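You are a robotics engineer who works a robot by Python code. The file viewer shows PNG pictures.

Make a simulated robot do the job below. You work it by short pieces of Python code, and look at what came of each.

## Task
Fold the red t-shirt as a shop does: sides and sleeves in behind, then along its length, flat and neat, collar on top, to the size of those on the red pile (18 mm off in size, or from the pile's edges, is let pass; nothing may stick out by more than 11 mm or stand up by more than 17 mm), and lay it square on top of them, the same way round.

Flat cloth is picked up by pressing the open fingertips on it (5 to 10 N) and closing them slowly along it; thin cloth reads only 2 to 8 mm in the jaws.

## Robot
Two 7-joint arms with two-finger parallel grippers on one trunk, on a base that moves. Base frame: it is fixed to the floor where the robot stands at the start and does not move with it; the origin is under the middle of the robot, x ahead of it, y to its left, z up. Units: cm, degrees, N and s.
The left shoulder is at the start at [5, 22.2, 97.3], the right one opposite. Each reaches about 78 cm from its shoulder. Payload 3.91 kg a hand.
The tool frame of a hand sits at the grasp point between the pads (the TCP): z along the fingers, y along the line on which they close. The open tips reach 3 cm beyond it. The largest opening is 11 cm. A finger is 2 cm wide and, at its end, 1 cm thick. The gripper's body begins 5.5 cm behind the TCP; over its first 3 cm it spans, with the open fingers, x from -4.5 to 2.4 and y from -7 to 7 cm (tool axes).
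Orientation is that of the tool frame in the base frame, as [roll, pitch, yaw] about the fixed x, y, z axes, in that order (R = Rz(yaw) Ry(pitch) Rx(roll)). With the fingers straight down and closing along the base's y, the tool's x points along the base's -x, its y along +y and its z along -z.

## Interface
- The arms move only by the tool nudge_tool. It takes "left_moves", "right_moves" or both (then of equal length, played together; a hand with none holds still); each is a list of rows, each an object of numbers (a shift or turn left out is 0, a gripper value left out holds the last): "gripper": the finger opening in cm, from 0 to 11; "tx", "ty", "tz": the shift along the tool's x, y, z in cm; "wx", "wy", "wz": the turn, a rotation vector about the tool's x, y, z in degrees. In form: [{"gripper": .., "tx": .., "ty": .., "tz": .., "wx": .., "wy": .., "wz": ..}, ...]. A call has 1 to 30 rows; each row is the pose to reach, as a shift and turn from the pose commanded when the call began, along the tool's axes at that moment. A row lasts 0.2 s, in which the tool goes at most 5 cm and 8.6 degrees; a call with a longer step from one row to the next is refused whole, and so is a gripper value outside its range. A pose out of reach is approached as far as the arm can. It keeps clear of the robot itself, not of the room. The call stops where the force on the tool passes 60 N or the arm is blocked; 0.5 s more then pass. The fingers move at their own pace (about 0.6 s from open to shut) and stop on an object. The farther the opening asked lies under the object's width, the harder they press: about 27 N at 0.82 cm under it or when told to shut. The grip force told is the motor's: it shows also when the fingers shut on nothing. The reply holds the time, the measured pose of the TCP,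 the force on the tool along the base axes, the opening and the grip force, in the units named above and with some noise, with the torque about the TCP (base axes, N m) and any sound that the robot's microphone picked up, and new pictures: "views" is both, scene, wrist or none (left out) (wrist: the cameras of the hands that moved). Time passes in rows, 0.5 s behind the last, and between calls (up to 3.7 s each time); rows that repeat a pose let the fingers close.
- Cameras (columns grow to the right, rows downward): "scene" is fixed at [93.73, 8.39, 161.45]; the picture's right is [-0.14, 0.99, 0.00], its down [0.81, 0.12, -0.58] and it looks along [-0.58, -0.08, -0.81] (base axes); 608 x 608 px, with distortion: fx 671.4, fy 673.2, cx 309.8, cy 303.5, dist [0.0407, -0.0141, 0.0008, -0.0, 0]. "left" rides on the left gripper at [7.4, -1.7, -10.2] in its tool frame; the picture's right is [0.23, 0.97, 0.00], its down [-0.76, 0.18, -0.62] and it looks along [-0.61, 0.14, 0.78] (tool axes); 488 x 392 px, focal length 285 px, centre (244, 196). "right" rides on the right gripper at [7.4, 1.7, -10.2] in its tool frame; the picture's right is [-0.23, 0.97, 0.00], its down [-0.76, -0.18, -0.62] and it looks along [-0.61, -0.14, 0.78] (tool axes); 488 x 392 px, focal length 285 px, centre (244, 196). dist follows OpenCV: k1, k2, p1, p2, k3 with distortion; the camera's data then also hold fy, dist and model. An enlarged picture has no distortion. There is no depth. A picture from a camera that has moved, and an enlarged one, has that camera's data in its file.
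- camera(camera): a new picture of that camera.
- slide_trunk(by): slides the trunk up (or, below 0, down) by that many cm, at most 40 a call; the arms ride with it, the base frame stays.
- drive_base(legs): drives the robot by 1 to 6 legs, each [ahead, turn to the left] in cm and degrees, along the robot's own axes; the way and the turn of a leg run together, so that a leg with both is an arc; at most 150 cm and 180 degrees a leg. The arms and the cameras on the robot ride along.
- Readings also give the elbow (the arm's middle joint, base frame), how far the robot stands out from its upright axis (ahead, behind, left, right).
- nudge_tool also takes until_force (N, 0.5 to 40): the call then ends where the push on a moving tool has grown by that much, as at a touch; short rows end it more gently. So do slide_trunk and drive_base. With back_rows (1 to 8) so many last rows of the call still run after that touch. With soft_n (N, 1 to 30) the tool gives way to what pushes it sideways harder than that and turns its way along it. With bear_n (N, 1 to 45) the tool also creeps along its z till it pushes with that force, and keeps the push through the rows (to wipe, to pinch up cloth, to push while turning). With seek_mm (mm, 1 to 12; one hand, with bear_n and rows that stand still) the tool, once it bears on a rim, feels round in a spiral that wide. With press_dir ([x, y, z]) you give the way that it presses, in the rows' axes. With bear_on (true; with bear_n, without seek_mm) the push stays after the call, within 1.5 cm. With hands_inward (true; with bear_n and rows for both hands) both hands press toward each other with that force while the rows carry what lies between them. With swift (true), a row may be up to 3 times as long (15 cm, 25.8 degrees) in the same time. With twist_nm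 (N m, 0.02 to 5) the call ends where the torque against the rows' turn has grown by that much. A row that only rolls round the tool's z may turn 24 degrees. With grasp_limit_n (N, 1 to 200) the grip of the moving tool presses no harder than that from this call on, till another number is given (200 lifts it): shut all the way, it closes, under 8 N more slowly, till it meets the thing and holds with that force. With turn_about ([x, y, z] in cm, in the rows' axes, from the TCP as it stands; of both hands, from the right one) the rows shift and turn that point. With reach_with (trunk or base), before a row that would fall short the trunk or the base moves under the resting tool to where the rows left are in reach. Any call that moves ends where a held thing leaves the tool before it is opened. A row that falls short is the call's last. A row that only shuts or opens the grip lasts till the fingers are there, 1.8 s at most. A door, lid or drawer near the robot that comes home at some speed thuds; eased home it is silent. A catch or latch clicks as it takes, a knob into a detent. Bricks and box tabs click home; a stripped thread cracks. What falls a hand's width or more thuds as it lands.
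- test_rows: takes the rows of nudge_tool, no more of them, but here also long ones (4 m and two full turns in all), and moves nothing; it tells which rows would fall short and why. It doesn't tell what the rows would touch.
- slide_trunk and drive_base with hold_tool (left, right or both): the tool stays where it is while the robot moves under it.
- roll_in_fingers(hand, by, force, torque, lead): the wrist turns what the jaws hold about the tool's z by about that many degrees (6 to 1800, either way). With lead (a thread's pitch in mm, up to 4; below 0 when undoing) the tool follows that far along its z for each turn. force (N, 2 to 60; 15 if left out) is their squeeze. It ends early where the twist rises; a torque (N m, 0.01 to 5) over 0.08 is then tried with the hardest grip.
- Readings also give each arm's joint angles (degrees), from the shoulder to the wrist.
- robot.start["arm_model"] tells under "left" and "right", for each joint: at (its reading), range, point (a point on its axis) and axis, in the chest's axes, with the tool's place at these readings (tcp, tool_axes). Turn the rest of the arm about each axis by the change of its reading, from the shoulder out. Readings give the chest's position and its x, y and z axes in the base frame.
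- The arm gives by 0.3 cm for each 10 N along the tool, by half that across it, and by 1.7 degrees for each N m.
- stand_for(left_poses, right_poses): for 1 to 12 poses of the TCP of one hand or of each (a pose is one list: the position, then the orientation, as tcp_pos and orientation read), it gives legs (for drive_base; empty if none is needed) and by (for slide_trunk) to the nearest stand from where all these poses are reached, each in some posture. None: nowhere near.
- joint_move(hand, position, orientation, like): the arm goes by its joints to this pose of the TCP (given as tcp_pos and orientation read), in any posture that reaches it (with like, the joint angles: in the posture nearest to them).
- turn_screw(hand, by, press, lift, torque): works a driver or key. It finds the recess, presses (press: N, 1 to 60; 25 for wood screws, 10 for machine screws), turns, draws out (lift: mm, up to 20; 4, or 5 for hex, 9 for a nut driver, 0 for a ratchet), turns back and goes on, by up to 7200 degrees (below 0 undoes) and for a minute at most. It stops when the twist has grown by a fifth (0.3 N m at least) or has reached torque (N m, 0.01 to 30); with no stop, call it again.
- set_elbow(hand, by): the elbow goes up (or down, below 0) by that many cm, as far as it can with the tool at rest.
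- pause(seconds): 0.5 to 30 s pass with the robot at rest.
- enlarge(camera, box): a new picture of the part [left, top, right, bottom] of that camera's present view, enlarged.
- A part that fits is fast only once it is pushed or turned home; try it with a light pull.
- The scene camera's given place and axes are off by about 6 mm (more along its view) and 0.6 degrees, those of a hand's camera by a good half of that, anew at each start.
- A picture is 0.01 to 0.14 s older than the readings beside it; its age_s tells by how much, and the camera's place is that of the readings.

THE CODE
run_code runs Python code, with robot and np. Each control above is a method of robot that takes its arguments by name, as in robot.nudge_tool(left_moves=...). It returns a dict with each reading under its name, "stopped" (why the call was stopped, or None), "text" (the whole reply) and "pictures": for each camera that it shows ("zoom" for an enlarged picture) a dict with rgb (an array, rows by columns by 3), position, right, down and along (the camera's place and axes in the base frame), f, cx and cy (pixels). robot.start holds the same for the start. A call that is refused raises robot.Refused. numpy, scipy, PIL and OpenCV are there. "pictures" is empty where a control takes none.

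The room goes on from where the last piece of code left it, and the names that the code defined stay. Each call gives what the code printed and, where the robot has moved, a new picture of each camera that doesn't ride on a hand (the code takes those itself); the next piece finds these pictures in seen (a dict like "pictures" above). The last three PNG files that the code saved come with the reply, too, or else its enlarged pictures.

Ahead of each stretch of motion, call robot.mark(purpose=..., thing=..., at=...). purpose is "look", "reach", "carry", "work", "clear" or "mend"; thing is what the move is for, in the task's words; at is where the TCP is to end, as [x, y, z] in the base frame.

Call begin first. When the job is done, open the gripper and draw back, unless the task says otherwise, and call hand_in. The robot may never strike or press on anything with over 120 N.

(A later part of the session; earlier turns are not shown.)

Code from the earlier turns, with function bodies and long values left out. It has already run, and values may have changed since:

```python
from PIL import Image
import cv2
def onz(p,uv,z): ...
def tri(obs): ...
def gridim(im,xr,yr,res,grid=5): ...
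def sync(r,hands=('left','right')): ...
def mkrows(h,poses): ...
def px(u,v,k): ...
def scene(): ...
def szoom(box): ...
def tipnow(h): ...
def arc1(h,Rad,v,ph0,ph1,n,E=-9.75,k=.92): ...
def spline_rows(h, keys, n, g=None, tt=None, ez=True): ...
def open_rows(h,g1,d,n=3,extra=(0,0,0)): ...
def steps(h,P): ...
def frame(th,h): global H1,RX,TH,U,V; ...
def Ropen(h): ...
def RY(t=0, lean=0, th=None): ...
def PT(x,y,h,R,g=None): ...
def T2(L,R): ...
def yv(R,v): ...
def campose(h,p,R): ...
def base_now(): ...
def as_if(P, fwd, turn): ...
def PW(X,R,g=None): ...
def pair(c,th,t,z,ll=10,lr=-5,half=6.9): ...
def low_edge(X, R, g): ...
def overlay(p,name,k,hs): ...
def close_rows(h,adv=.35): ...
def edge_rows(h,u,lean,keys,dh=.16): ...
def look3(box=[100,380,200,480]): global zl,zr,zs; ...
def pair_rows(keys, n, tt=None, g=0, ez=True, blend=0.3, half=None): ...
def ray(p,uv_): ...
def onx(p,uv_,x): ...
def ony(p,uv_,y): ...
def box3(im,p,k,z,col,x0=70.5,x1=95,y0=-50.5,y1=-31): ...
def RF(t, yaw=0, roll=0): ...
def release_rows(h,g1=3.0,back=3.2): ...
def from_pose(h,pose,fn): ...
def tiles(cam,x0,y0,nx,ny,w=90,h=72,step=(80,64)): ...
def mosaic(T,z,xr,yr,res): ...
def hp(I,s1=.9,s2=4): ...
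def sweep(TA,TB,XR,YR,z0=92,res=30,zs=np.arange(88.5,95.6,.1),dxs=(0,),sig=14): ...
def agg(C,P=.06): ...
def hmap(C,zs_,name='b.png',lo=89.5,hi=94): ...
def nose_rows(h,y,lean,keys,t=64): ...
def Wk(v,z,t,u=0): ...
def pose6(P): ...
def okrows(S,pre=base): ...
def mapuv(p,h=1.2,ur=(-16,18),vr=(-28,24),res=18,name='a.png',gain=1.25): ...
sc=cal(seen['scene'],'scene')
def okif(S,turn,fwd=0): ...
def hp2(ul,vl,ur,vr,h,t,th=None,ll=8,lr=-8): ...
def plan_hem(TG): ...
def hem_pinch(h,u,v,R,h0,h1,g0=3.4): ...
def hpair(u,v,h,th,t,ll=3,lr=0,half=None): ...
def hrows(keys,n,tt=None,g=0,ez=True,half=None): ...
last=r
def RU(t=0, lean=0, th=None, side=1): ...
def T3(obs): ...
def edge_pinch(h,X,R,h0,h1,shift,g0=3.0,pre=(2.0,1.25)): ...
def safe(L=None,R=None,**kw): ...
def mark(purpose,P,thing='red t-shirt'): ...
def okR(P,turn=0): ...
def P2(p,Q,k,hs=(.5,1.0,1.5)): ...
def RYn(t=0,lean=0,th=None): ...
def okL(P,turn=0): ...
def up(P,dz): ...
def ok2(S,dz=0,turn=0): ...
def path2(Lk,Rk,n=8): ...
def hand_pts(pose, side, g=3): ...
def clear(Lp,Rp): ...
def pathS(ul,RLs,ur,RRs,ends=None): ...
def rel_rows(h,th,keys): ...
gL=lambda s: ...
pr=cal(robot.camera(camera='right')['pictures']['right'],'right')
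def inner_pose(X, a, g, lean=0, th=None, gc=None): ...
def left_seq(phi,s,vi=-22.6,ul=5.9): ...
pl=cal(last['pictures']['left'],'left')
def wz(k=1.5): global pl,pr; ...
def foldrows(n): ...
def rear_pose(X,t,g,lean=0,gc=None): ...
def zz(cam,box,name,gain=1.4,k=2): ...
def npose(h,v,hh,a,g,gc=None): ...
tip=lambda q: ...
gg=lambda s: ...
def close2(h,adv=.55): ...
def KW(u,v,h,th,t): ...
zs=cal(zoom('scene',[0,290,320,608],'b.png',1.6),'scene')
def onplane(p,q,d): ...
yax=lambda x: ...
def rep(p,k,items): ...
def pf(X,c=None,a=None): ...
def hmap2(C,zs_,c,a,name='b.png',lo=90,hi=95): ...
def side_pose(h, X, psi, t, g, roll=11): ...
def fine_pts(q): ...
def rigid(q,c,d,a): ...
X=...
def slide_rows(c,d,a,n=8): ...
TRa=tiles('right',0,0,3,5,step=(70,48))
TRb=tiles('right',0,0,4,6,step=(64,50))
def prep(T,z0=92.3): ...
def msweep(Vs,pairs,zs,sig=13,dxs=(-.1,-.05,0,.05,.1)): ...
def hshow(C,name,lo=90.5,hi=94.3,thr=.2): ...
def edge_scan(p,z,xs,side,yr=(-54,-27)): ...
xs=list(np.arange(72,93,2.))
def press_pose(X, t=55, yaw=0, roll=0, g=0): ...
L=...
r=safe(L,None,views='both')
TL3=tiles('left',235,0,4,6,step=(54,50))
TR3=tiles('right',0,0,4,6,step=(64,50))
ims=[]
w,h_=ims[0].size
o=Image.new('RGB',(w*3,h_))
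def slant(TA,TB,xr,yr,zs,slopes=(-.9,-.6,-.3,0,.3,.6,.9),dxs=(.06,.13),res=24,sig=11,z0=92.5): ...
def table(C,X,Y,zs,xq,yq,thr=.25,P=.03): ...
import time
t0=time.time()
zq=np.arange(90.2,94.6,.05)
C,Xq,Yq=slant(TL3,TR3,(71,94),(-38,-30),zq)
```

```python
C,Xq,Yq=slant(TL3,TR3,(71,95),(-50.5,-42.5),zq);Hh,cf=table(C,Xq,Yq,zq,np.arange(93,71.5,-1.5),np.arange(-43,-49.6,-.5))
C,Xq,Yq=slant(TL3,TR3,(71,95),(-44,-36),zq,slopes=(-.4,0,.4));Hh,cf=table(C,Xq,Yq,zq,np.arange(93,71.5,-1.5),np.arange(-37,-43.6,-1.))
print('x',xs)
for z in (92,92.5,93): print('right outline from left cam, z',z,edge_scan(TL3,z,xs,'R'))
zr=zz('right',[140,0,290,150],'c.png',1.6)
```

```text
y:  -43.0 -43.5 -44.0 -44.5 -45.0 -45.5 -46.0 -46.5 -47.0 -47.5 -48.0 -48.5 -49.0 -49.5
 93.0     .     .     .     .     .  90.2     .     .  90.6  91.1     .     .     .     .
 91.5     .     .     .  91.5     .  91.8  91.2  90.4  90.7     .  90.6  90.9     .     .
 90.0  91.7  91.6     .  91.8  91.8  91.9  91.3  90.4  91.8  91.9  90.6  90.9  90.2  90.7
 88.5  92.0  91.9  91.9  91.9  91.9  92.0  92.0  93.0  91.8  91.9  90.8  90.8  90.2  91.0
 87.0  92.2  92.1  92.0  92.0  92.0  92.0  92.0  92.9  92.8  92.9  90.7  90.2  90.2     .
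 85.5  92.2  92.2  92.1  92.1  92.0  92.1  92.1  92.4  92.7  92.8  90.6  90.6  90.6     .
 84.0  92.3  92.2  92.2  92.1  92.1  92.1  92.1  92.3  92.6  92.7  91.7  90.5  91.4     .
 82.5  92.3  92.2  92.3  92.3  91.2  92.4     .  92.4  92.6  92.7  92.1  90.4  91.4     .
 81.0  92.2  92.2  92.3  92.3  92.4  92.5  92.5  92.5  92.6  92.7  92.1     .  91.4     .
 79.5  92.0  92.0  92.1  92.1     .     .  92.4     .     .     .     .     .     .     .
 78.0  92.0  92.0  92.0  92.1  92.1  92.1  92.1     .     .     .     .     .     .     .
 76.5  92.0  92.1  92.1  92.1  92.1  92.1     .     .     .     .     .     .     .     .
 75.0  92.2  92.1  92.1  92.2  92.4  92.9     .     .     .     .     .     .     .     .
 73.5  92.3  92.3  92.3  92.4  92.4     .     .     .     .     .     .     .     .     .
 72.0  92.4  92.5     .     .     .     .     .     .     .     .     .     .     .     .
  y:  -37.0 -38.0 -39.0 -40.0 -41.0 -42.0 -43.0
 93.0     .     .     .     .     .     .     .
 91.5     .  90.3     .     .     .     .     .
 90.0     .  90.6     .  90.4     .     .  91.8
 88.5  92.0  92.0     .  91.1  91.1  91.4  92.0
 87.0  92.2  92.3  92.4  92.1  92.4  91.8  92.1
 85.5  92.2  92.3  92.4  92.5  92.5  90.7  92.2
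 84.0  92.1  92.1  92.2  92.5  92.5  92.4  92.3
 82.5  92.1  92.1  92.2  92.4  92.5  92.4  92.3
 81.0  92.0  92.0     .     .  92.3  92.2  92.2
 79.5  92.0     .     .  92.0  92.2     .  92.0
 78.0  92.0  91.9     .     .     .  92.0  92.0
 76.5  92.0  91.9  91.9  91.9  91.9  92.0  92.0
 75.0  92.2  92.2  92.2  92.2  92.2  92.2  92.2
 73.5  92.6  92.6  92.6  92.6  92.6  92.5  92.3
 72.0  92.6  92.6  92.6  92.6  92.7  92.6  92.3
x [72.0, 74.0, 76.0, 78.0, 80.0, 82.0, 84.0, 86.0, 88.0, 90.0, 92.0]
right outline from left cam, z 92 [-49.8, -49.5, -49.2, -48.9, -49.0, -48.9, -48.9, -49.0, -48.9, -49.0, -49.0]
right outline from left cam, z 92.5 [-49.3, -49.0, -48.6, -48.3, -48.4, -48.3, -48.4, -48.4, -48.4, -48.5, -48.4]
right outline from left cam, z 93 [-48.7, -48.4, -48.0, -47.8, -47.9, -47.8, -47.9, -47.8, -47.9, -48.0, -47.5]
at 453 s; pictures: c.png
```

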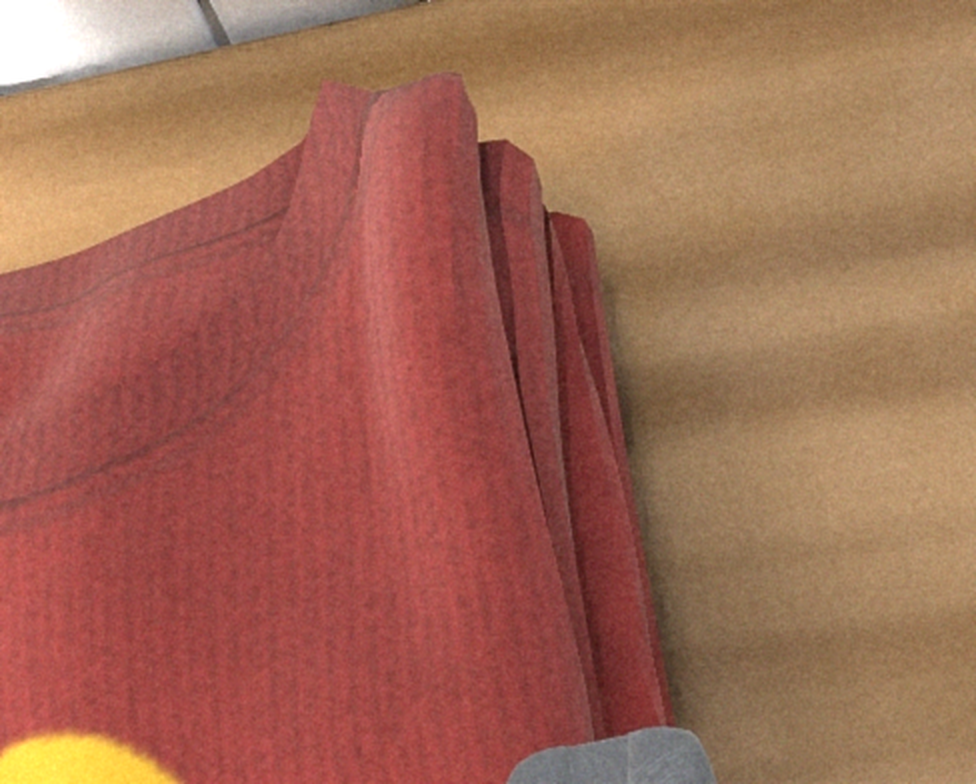

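```python
ims=[]
for T,z in ((TR3,89.2),(TRb,89.2),(TRa,89.2),(TR3,90.6)):
    A=mosaic(T,z,(68,98),(-53,-44),30);ims.append(gridim(np.clip(A*1.9,0,255).astype(np.uint8),(68,98),(-53,-44),30,1))
for T,z in ((TL3,89.2),):
    A=mosaic(T,z,(68,98),(-37,-28),30);ims.append(gridim(np.clip(A*1.9,0,255).astype(np.uint8),(68,98),(-37,-28),30,1))
w,h_=ims[0].size;o=Image.new('RGB',(w*len(ims),h_))
for i,im in enumerate(ims): o.paste(im,(w*i,0))
o.save('b.png')
print(TR3[0]['position'],TRa[0]['position'],TL3[0]['position'])
```

```text
[ 70.80173345 -52.02344569 112.54327023] [ 73.5137661  -57.76875774 104.71585455] [ 68.72845964 -26.43568782 113.17903093]
at 453 s; pictures: b.png
```

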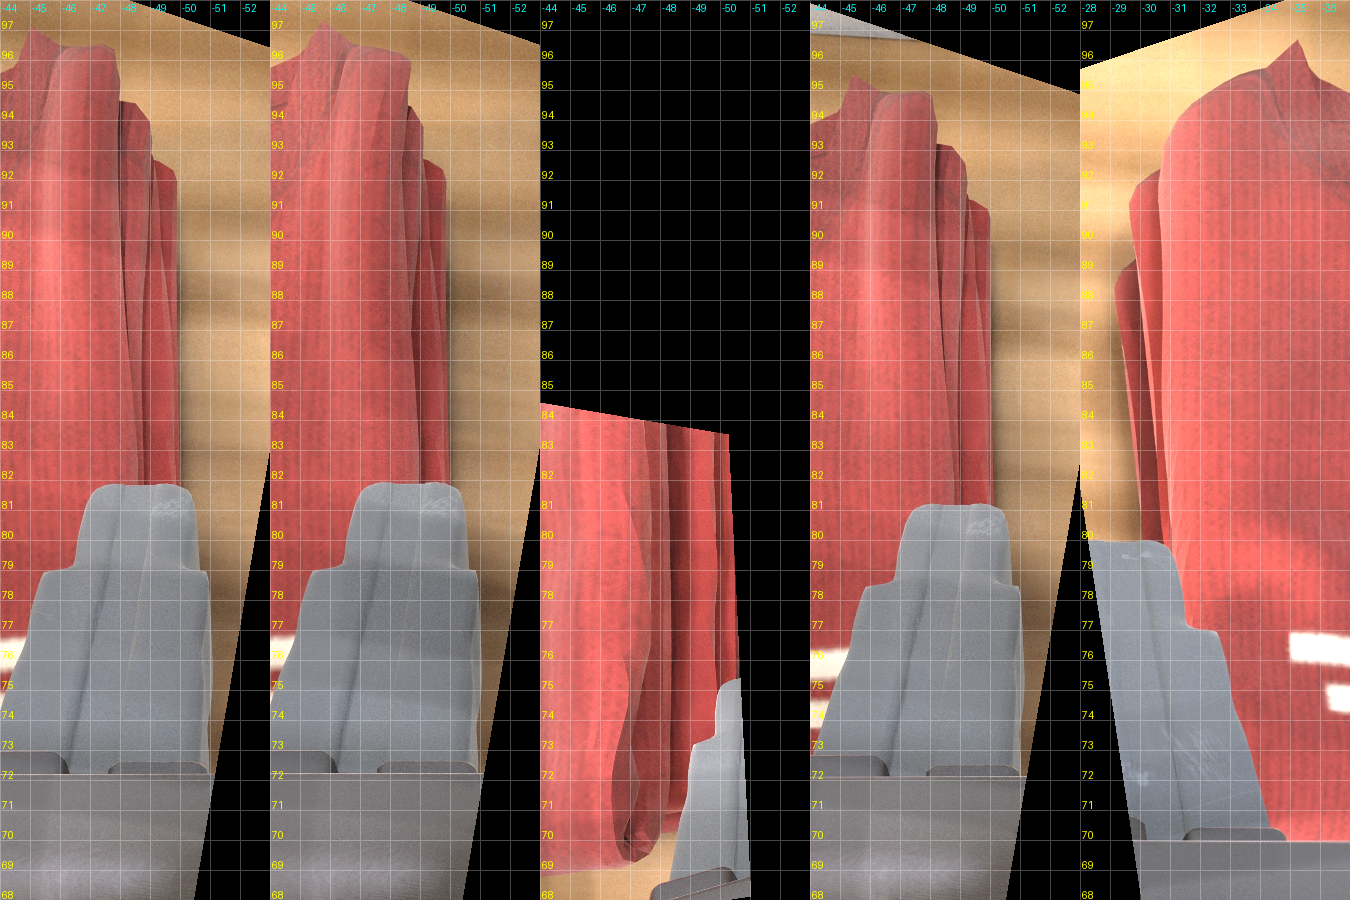

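```python
sync(last)
def dab(x,y,zb,t,yaw,out=-.4):
    return [press_pose((x,y-out*(1-f),z),t,yaw) for f,z in ((0,94.0),(0,93.0),(.45,92.2),(.85,91.5),(1,91.0),(1,zb),(1,zb),(1,zb),(1,91.3),(1,92.5),(1,94.0))]
for t,yaw in ((42,0),(45,0),(45,-10),(48,-10),(48,0)):
    P=dab(89,-48.4,90.6,t,yaw);q=P[5]
    print(t,yaw,okR(P)[:60],'rail low',fine_pts(q)[:,2].min().round(1))
```

```text
42 0 ok rail low 94.5
45 0 ok rail low 94.1
45 -10 ok rail low 94.1
48 -10 ok rail low 93.6
48 0 ok rail low 93.6
at 453 s; pictures: scene
```

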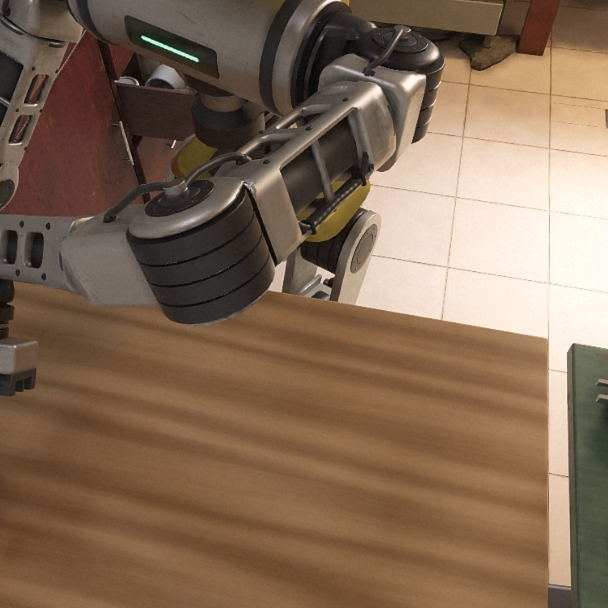

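```python
P=dab(88.5,-48.35,90.5,44,0)
A=spline_rows('right',[((83,-48.8,97.8),RF(47)),(tip(P[0]),P[0][1])],6,0,[.55,1])
R=A+P[1:8]
mark('work',R,'folded red t-shirt (press its right fold flat)');r=safe(None,R,views='both');wz(1.3)
for ln in r['text'].split('\n'):
    if 'mean' in ln: print(ln)
```

```text
t 455.7 stopped None
left [72.12, -28.03, 100.79] [-179.9, -52.1, -0.1] F [0.6, 4.6, -0.8] gap 0.0 gf 21.1 J [101.9, 3.8, -116.5, 96.7, 52.8, -89.2, -56.5] el [64.8, -3.2, 125.0]
right [87.07, -48.27, 93.65] [-179.8, -44.2, -0.1] F [-1.3, -0.7, 5.5] gap 0.0 gf 20.8 J [64.8, 0.6, -31.2, 30.0, -142.8, 47.5, -12.8] el [45.6, -42.7, 108.5]
base [24.24, -9.73, -23.9] chest [24.31, -9.83, 119.67] [-43.8, 4.4] out [76.0, 29.0, 29.0, 29.0]
left_mean force: [0.63, 4.64, -0.73]
right_mean force: [-1.07, -0.56, 5.58]
at 456 s; pictures: scene, left.png, right.png
```

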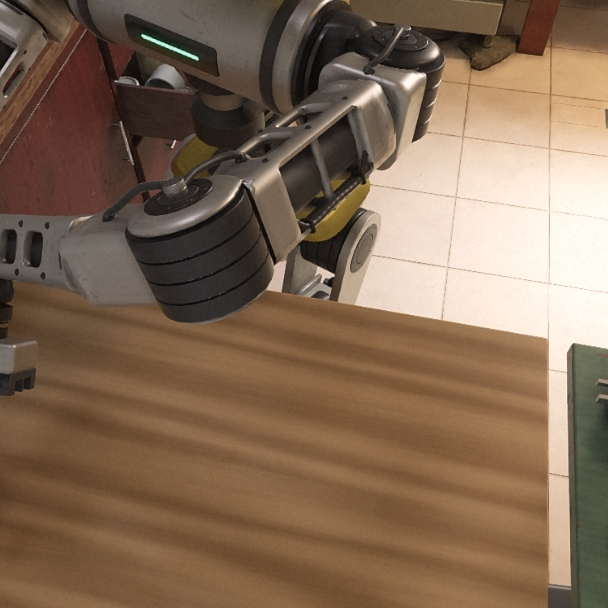

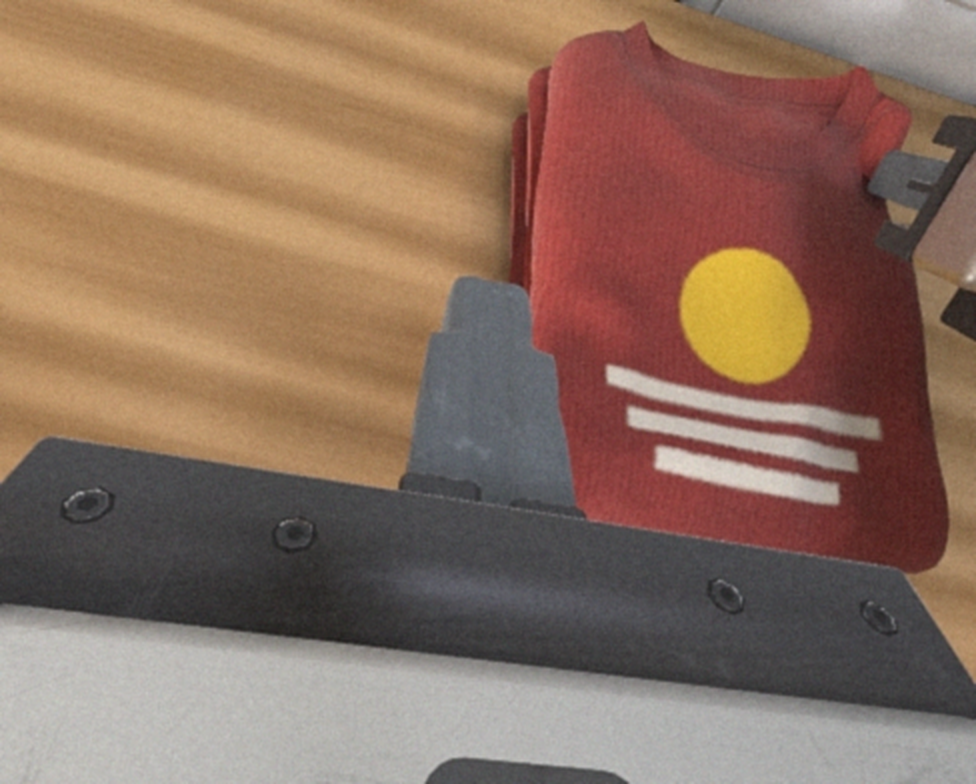

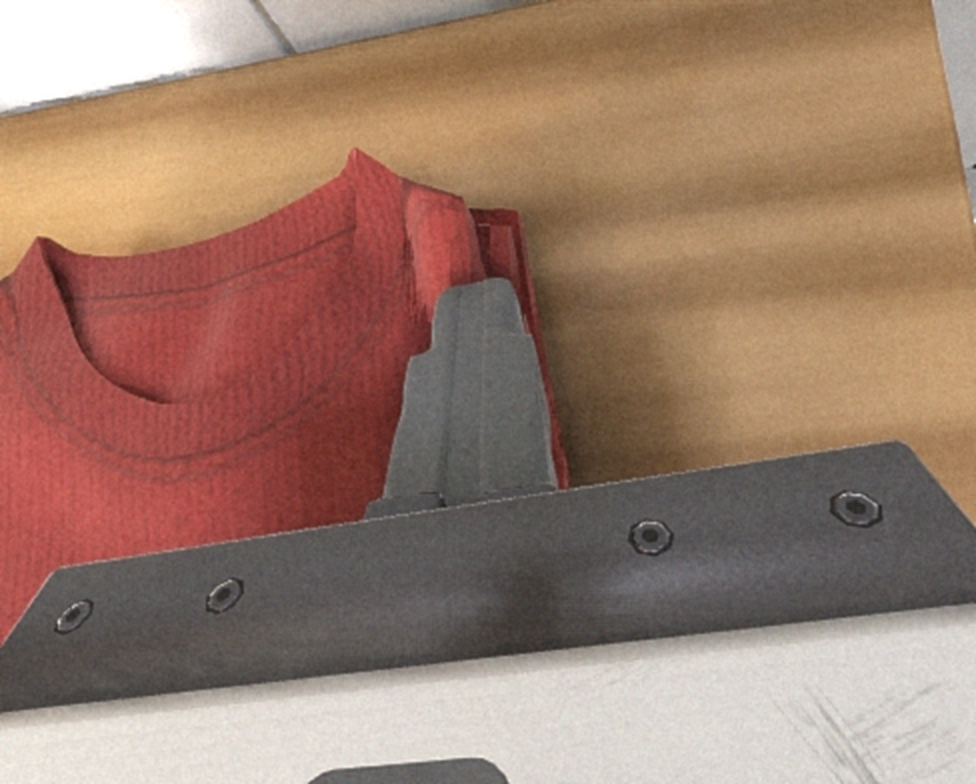

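```python
R=P[8:]
R+=from_pose('right',R[-1],lambda:spline_rows('right',[((86,-48.6,96.6),RF(45)),((82.4,-48.5,96.6),RF(46))],4,0,[.5,1],ez=False))
mark('clear',R,'folded red t-shirt');r=safe(None,R,views='both');wz(1.3);PLj,PRj=pl,pr
TL4=tiles('left',235,0,4,6,step=(54,50));TR4=tiles('right',0,0,4,6,step=(70,45))
print('x',xs)
for T,nm in ((TL3,'before'),(TL4,'now')): print('right outline from left cam at z 92.5',nm,edge_scan(T,92.5,xs,'R'))
ims=[]
for T,z in ((TL4,91.3),(TR3,91.3),(TR4,91.3)):
    A=mosaic(T,z,(68,97),(-54,-28),20);ims.append(gridim(np.clip(A*1.5,0,255).astype(np.uint8),(68,97),(-54,-28),20,2))
w,h_=ims[0].size;o=Image.new('RGB',(w*3,h_))
for i,im in enumerate(ims): o.paste(im,(w*i,0))
o.save('b.png')
```

```text
t 457.7 stopped None
left [72.16, -28.04, 100.78] [-179.8, -52.1, -0.2] F [-0.4, 4.9, -0.3] gap 0.0 gf 21.0 J [101.9, 3.8, -116.5, 96.7, 52.8, -89.2, -56.5] el [64.8, -3.2, 125.0]
right [80.17, -48.55, 98.67] [-179.7, -45.9, -0.4] F [0.3, 1.3, 0.8] gap 0.0 gf 21.1 J [51.1, 14.2, -29.9, 71.3, -146.0, 65.8, 0.6] el [39.1, -47.6, 102.8]
base [24.24, -9.73, -23.9] chest [24.36, -9.86, 119.69] [-43.8, 4.4] out [70.0, 29.0, 29.0, 35.0]
x [72.0, 74.0, 76.0, 78.0, 80.0, 82.0, 84.0, 86.0, 88.0, 90.0, 92.0]
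right outline from left cam at z 92.5 before [-49.3, -49.0, -48.6, -48.3, -48.4, -48.3, -48.4, -48.4, -48.4, -48.5, -48.4]
right outline from left cam at z 92.5 now [-49.2, -49.0, -48.6, -48.4, -48.5, -48.4, -48.3, -48.1, -47.9, -48.3, -48.3]
at 458 s; pictures: scene, left.png, right.png, b.png
```

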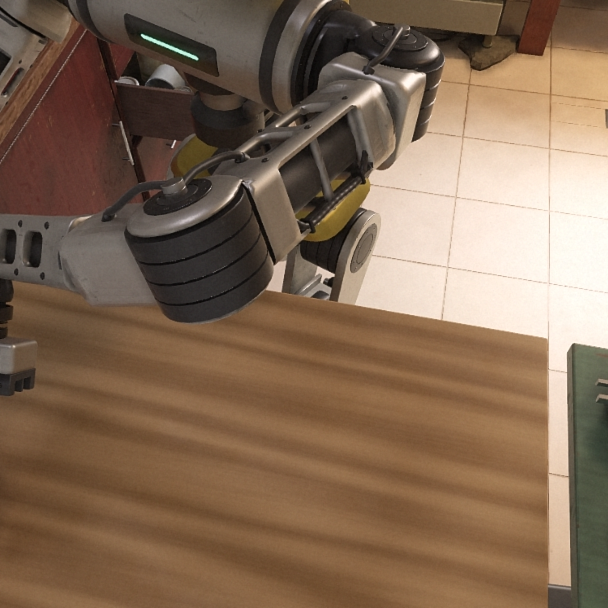

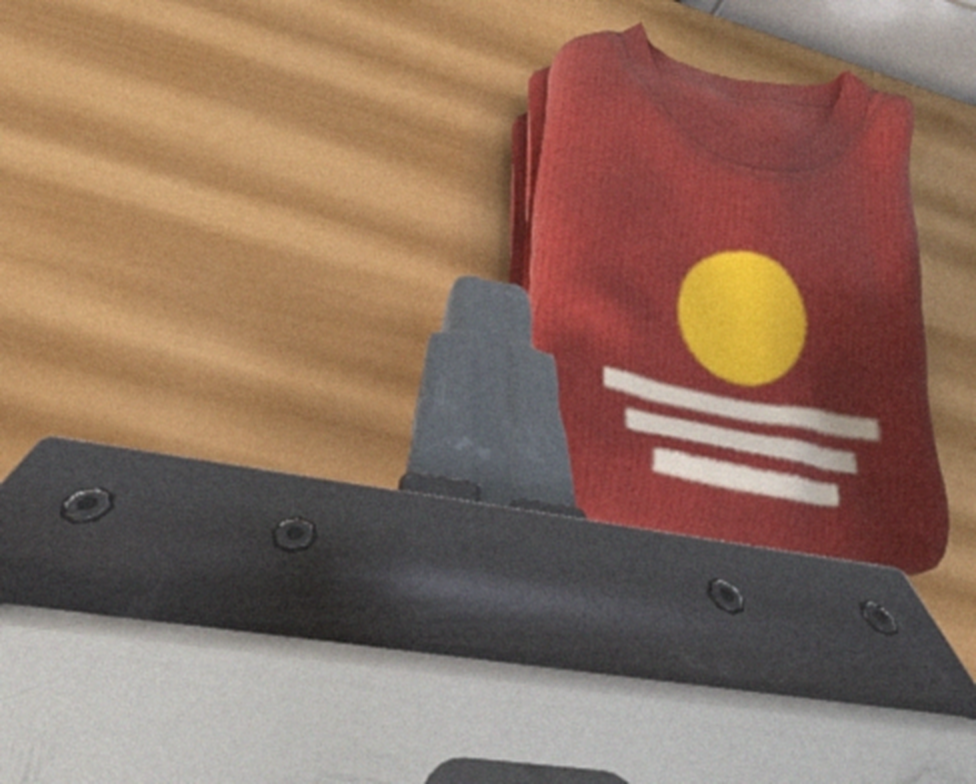

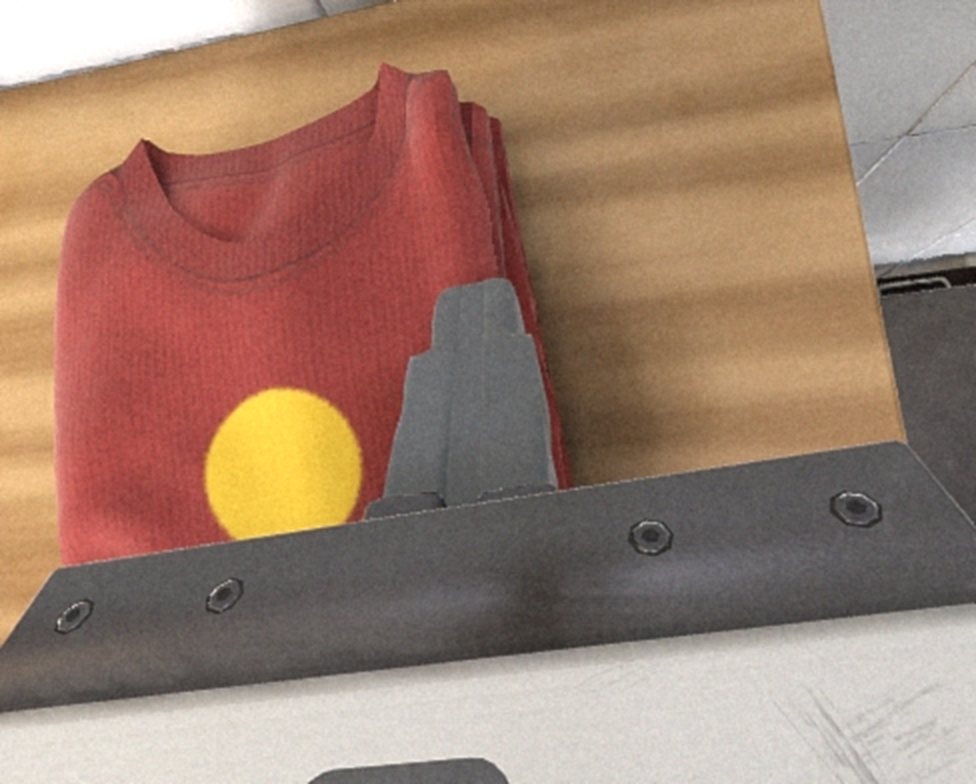

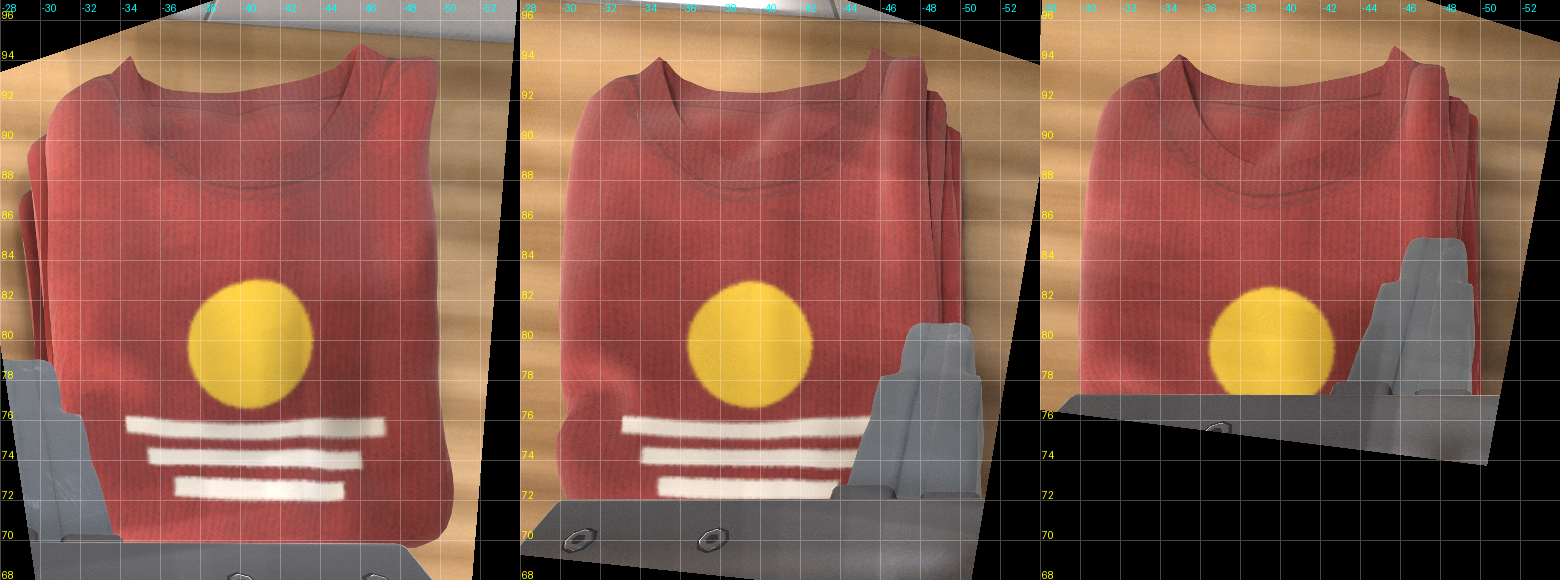

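```python
import inspect
wz()
```

```text
at 458 s; pictures: left.png, right.png
```

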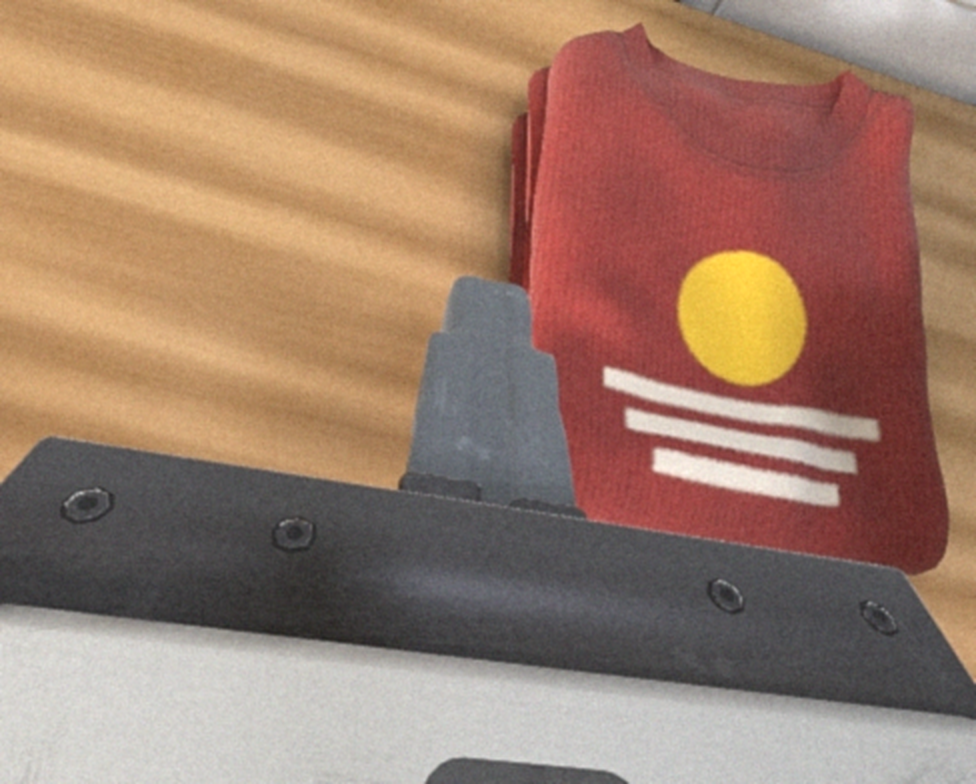

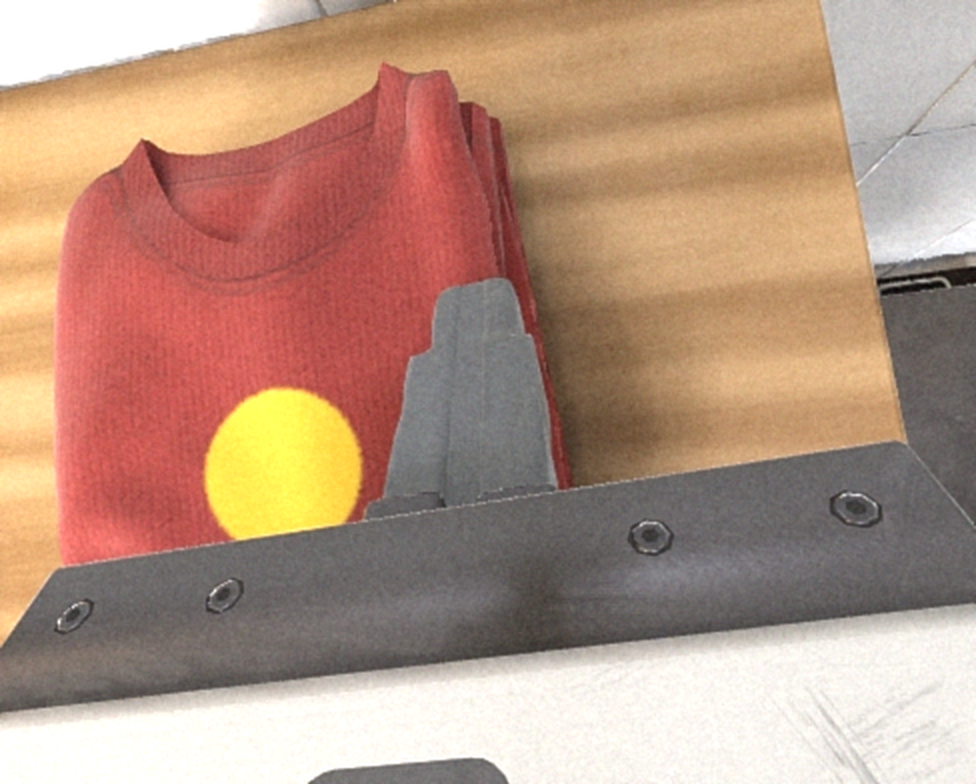

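```python
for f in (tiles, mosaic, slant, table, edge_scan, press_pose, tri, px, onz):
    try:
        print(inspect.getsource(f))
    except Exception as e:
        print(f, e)
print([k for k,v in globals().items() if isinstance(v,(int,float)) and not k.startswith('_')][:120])
for k in ('ZT','TZ','zt','ztab','Z'):
    if k in globals() and np.ndim(globals()[k])==0: print(k,globals()[k])
```

```text
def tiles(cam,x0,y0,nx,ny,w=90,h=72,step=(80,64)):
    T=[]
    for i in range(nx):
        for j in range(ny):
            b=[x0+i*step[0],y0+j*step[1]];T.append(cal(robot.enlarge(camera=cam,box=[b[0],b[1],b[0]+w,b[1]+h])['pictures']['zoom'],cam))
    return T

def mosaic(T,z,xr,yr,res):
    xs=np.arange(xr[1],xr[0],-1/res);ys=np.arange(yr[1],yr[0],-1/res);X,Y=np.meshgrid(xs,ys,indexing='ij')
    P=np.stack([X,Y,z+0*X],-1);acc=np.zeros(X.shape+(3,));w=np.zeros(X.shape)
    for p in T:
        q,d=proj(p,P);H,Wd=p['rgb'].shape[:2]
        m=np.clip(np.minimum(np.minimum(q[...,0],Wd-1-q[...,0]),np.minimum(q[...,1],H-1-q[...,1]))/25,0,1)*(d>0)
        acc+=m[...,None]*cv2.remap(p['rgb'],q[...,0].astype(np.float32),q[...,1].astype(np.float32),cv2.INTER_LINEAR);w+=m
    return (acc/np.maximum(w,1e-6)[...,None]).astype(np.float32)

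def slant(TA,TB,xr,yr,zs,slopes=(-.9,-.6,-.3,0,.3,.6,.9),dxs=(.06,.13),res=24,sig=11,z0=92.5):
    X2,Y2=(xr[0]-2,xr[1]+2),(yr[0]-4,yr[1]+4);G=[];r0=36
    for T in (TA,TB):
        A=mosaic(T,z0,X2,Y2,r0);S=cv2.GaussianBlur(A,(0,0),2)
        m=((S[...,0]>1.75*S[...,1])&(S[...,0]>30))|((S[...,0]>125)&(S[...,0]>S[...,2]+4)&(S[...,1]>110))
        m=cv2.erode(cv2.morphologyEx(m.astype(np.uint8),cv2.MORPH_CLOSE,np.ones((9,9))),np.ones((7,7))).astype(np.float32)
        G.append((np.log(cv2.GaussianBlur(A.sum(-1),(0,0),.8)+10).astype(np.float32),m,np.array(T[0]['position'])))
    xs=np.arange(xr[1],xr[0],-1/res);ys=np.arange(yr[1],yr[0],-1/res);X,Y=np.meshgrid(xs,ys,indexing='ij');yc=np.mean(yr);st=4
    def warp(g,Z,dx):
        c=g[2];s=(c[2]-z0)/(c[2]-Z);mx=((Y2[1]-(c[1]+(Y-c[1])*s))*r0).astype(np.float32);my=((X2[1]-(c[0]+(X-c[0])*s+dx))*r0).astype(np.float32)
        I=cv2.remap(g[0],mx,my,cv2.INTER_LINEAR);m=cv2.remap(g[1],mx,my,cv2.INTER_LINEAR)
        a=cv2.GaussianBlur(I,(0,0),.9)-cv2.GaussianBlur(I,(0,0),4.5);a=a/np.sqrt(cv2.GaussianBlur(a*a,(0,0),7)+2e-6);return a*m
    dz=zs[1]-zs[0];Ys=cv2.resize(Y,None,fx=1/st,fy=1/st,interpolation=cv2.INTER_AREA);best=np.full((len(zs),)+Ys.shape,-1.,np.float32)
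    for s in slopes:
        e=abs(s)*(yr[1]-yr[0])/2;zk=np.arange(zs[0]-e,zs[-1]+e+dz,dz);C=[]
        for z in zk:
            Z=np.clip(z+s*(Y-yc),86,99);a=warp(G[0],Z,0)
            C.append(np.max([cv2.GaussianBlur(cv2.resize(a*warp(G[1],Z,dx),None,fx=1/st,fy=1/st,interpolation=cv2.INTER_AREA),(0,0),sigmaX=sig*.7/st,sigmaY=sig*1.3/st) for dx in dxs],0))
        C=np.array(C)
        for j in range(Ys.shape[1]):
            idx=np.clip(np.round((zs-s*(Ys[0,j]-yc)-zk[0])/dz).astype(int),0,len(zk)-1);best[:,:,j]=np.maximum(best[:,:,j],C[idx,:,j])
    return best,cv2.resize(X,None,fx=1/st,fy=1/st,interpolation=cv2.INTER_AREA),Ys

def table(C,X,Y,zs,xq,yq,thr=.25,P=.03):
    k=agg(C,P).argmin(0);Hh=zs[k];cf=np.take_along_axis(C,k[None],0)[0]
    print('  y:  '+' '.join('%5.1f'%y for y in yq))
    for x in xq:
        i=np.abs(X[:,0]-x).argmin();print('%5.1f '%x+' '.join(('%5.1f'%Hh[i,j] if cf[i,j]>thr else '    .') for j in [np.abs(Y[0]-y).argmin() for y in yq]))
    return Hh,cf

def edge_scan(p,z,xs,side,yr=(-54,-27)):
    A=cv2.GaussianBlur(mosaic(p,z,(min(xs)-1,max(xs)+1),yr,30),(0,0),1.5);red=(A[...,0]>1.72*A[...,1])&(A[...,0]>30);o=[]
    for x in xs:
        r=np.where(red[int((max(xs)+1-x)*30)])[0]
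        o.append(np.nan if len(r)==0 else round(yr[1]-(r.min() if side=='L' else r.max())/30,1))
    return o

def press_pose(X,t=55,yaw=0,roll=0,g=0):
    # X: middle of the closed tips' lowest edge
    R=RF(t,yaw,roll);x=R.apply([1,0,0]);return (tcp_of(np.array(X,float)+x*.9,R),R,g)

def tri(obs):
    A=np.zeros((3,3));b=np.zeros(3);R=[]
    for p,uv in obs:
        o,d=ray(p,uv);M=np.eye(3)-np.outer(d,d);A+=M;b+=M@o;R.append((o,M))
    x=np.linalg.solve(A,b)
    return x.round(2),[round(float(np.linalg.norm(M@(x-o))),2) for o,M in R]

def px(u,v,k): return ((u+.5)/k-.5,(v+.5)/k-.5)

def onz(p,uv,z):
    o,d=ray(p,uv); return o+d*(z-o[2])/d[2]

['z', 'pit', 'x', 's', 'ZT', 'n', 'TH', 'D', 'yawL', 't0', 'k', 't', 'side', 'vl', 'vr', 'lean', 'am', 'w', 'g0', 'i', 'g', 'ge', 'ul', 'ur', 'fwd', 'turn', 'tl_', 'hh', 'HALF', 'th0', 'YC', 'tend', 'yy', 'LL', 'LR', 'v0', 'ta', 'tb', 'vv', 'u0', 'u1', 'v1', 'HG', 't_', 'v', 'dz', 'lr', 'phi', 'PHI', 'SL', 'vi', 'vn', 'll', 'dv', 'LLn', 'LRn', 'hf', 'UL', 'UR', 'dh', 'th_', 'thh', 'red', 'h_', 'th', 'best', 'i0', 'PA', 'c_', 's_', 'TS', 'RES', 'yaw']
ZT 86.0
at 458 s; pictures: none, as the robot has not moved
```

```python
TA=tiles('left',245,0,3,5);TB=tiles('right',15,20,4,4)
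zs=np.arange(90,94.6,.1)
C,X,Y=slant(TA,TB,(76,95),(-51,-29),zs)
Hh,cf=table(C,X,Y,zs,np.arange(94,76,-1.5),np.arange(-30.5,-50,-1.25))
sc=robot.enlarge(camera='scene',box=[0,230,180,410])['pictures']['zoom']
Image.fromarray(sc['rgb']).save('sc.png')
```

```text
Traceback (most recent call last):
  File "code241", line 1, in <module>
    TA=tiles('left',245,0,3,5);TB=tiles('right',15,20,4,4)
  File "code94", line 7, in tiles
    b=[x0+i*step[0],y0+j*step[1]];T.append(cal(robot.enlarge(camera=cam,box=[b[0],b[1],b[0]+w,b[1]+h])['pictures']['zoom'],cam))
                                               ~~~~~~~~~~~~~^^^^^^^^^^^^^^^^^^^^^^^^^^^^^^^^^^^^^^^^^^
Refused: 495 is not a number from 0 to 488
at 458 s; pictures: 1397_zoom.png, 1398_zoom.png, 1399_zoom.png
```

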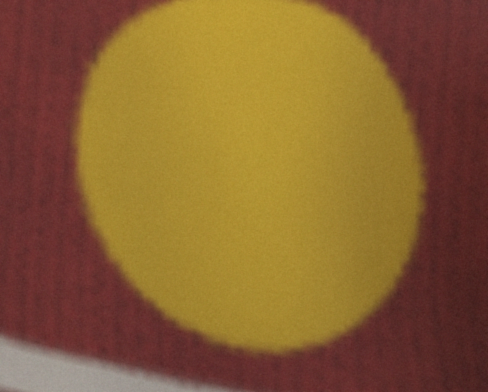

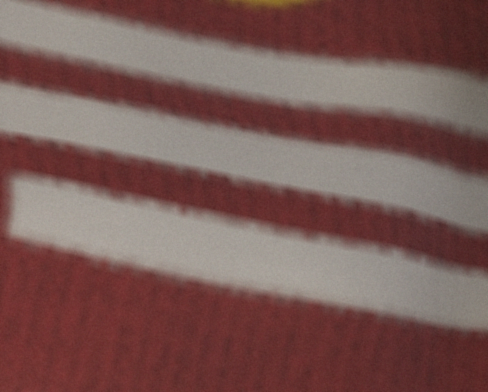

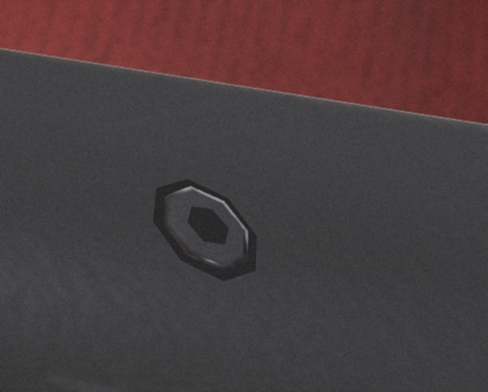

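```python
TA=tiles('left',236,0,3,5);TB=tiles('right',15,20,4,4)
zs=np.arange(90,94.6,.1)
C,X,Y=slant(TA,TB,(78,95),(-51,-29),zs)
Hh,cf=table(C,X,Y,zs,np.arange(94,78,-1.5),np.arange(-30.5,-50,-1.25))
Image.fromarray(np.clip(np.hstack([mosaic(TA,92.3,(68,97),(-53,-27),20),mosaic(TB,92.3,(68,97),(-53,-27),20)])*1.4,0,255).astype(np.uint8)).save('m.png')
```

```text
y:  -30.5 -31.8 -33.0 -34.2 -35.5 -36.8 -38.0 -39.2 -40.5 -41.8 -43.0 -44.2 -45.5 -46.8 -48.0 -49.2
 94.0     .     .     .     .     .     .     .     .     .     .     .     .     .     .     .     .
 92.5     .     .     .     .     .     .     .     .     .     .     .  91.2  91.6  92.0     .     .
 91.0     .     .     .     .     .     .  90.6     .  91.4     .     .  91.2  91.7  92.3  90.8  90.6
 89.5  90.1  90.3  90.0  91.0  90.0  90.6  91.0  91.3  90.0  90.7  91.5     .  91.8  92.2     .  90.3
 88.0  90.5  91.5  90.1  92.2  92.2  92.1  92.1  92.5     .  92.3  92.1  91.9  91.9  92.2  90.3  90.4
 86.5  90.5  92.0  91.7  92.2  92.2  92.2  92.3  92.4  92.5  92.5  92.2  92.1  92.0  92.2  90.7  90.2
 85.0     .     .  92.4  92.4  92.3  92.2  92.3  92.4  92.6  92.5  92.4  92.2  92.1  92.3     .     .
 83.5     .  90.5  90.4  92.5  92.3  92.2  92.2  92.4  92.5  92.5  92.4  92.3  93.6     .     .     .
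 82.0  90.3  90.9  92.7  92.5  92.3  92.2  92.1  92.8  92.5  92.4  92.3  92.3     .     .     .     .
 80.5  90.0  91.8  92.6  92.3  92.2  92.1     .     .     .     .  92.1     .     .     .     .     .
 79.0     .  91.1  92.6  92.5  92.2  92.1  93.6     .  92.2     .  92.1  94.3     .     .     .     .
at 458 s; pictures: m.png
```

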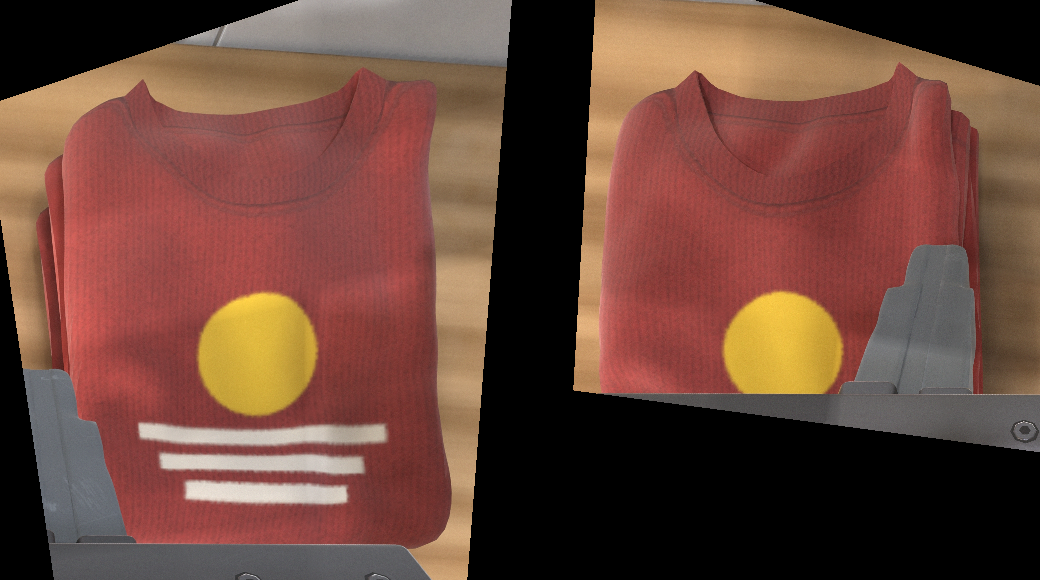

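```python
sync(last)
n=8
L=spline_rows('left',[((68,-27,107),RF(52))],n,g=lambda s:float(round(min(8,8*s*1.3),2)))
R=spline_rows('right',[((69,-53,107),RF(52))],n,g=lambda s:float(round(min(8,8*s*1.3),2)))
print([clear(a,b) for a,b in zip(L,R)])
print([tip(q).round(1).tolist() for q in R])
print(robot.test_rows(left_moves=mkrows('left',L),right_moves=mkrows('right',R))['text'])
print(steps('left',L),steps('right',R))
```

```text
[10.6, 11.0, 11.5, 12.3, 13.1, 13.9, 14.6, 15.0]
[[81.2, -48.9, 97.4], [79.7, -49.4, 98.6], [77.8, -50.1, 100.1], [75.7, -50.8, 101.8], [73.6, -51.5, 103.4], [71.6, -52.1, 104.9], [70.1, -52.6, 106.2], [69.0, -53.0, 107.0]]
every row is in reach
(1.65, 0.03) (2.77, 0.97)
at 458 s; pictures: scene
```

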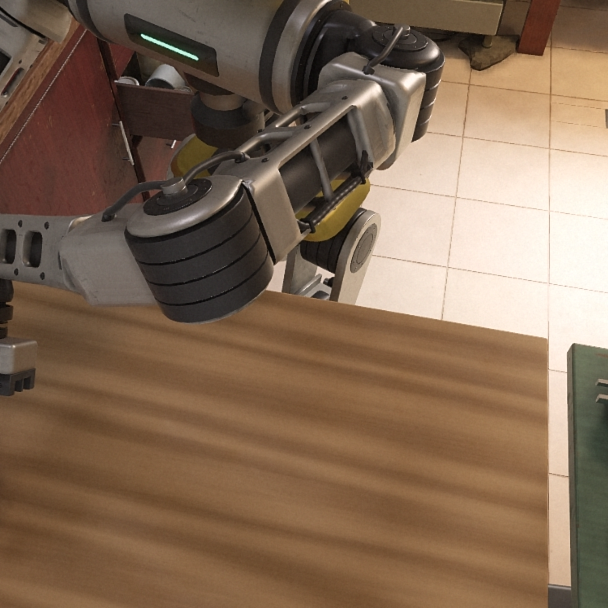

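```python
mark('clear',R)
r=safe(L,R)
print(last['text'][:900])
wz()
```

```text
t 459.6 stopped None
left [65.63, -26.99, 108.94] [179.8, -51.7, 0.0] F [2.7, 2.3, -1.9] gap 7.99 gf 0.1 J [111.5, 3.8, -106.4, 108.0, 64.2, -100.1, -54.3] el [63.5, -2.7, 130.0]
right [66.61, -53.0, 108.83] [179.7, -52.0, 0.3] F [2.0, 2.9, -1.9] gap 7.99 gf 0.1 J [40.6, 34.2, -15.6, 107.5, -133.2, 80.9, 5.3] el [29.6, -54.2, 101.9]
base [24.24, -9.73, -23.9] chest [24.35, -9.86, 119.55] [-43.8, 4.4] out [61.0, 29.0, 29.0, 46.0]
time: 459.6
left_tcp_pos: [65.63, -26.99, 108.94]
left_orientation: [179.8, -51.7, 0.0]
left_ft_force: [2.7, 2.3, -1.9]
left_wrist_torque: [0.1, 0.01, -0.15]
left_finger_gap: 7.99
left_gripper_force: 0.1
left_joint angles: [111.5, 3.8, -106.4, 108.0, 64.2, -100.1, -54.3]
left_elbow: [63.5, -2.7, 130.0]
right_tcp_pos: [66.61, -53.0, 108.83]
right_orientation: [179.7, -52.0, 0.3]
right_ft_force: [2.0, 2.9, -1.9]
right_wrist_torque: [-0.08, -0.01, -0.42]
right_finger_gap: 7.99
right_gripper_force: 0.1
right_joint angles: [40.6, 34.2, -15.6, 107.5, -133.2, 80.9, 5.3]
right_elbow: [29.6, -54.2, 101.9]
left joints allow a turn about the tool's z of: [120.0, -230.0]
right joints allow a turn about the tool's z of: [200.0, -200.0]
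trunk travel left (down, up): [-43.8, 4.4]
robot x, y, heading: [24.24, -9.73, -23.9]
stands out: [61.0, 29.0, 29.0, 46.0]
chest position: [24.35, -9.86, 119.55]
chest
at 460 s; pictures: scene, left.png, right.png
```

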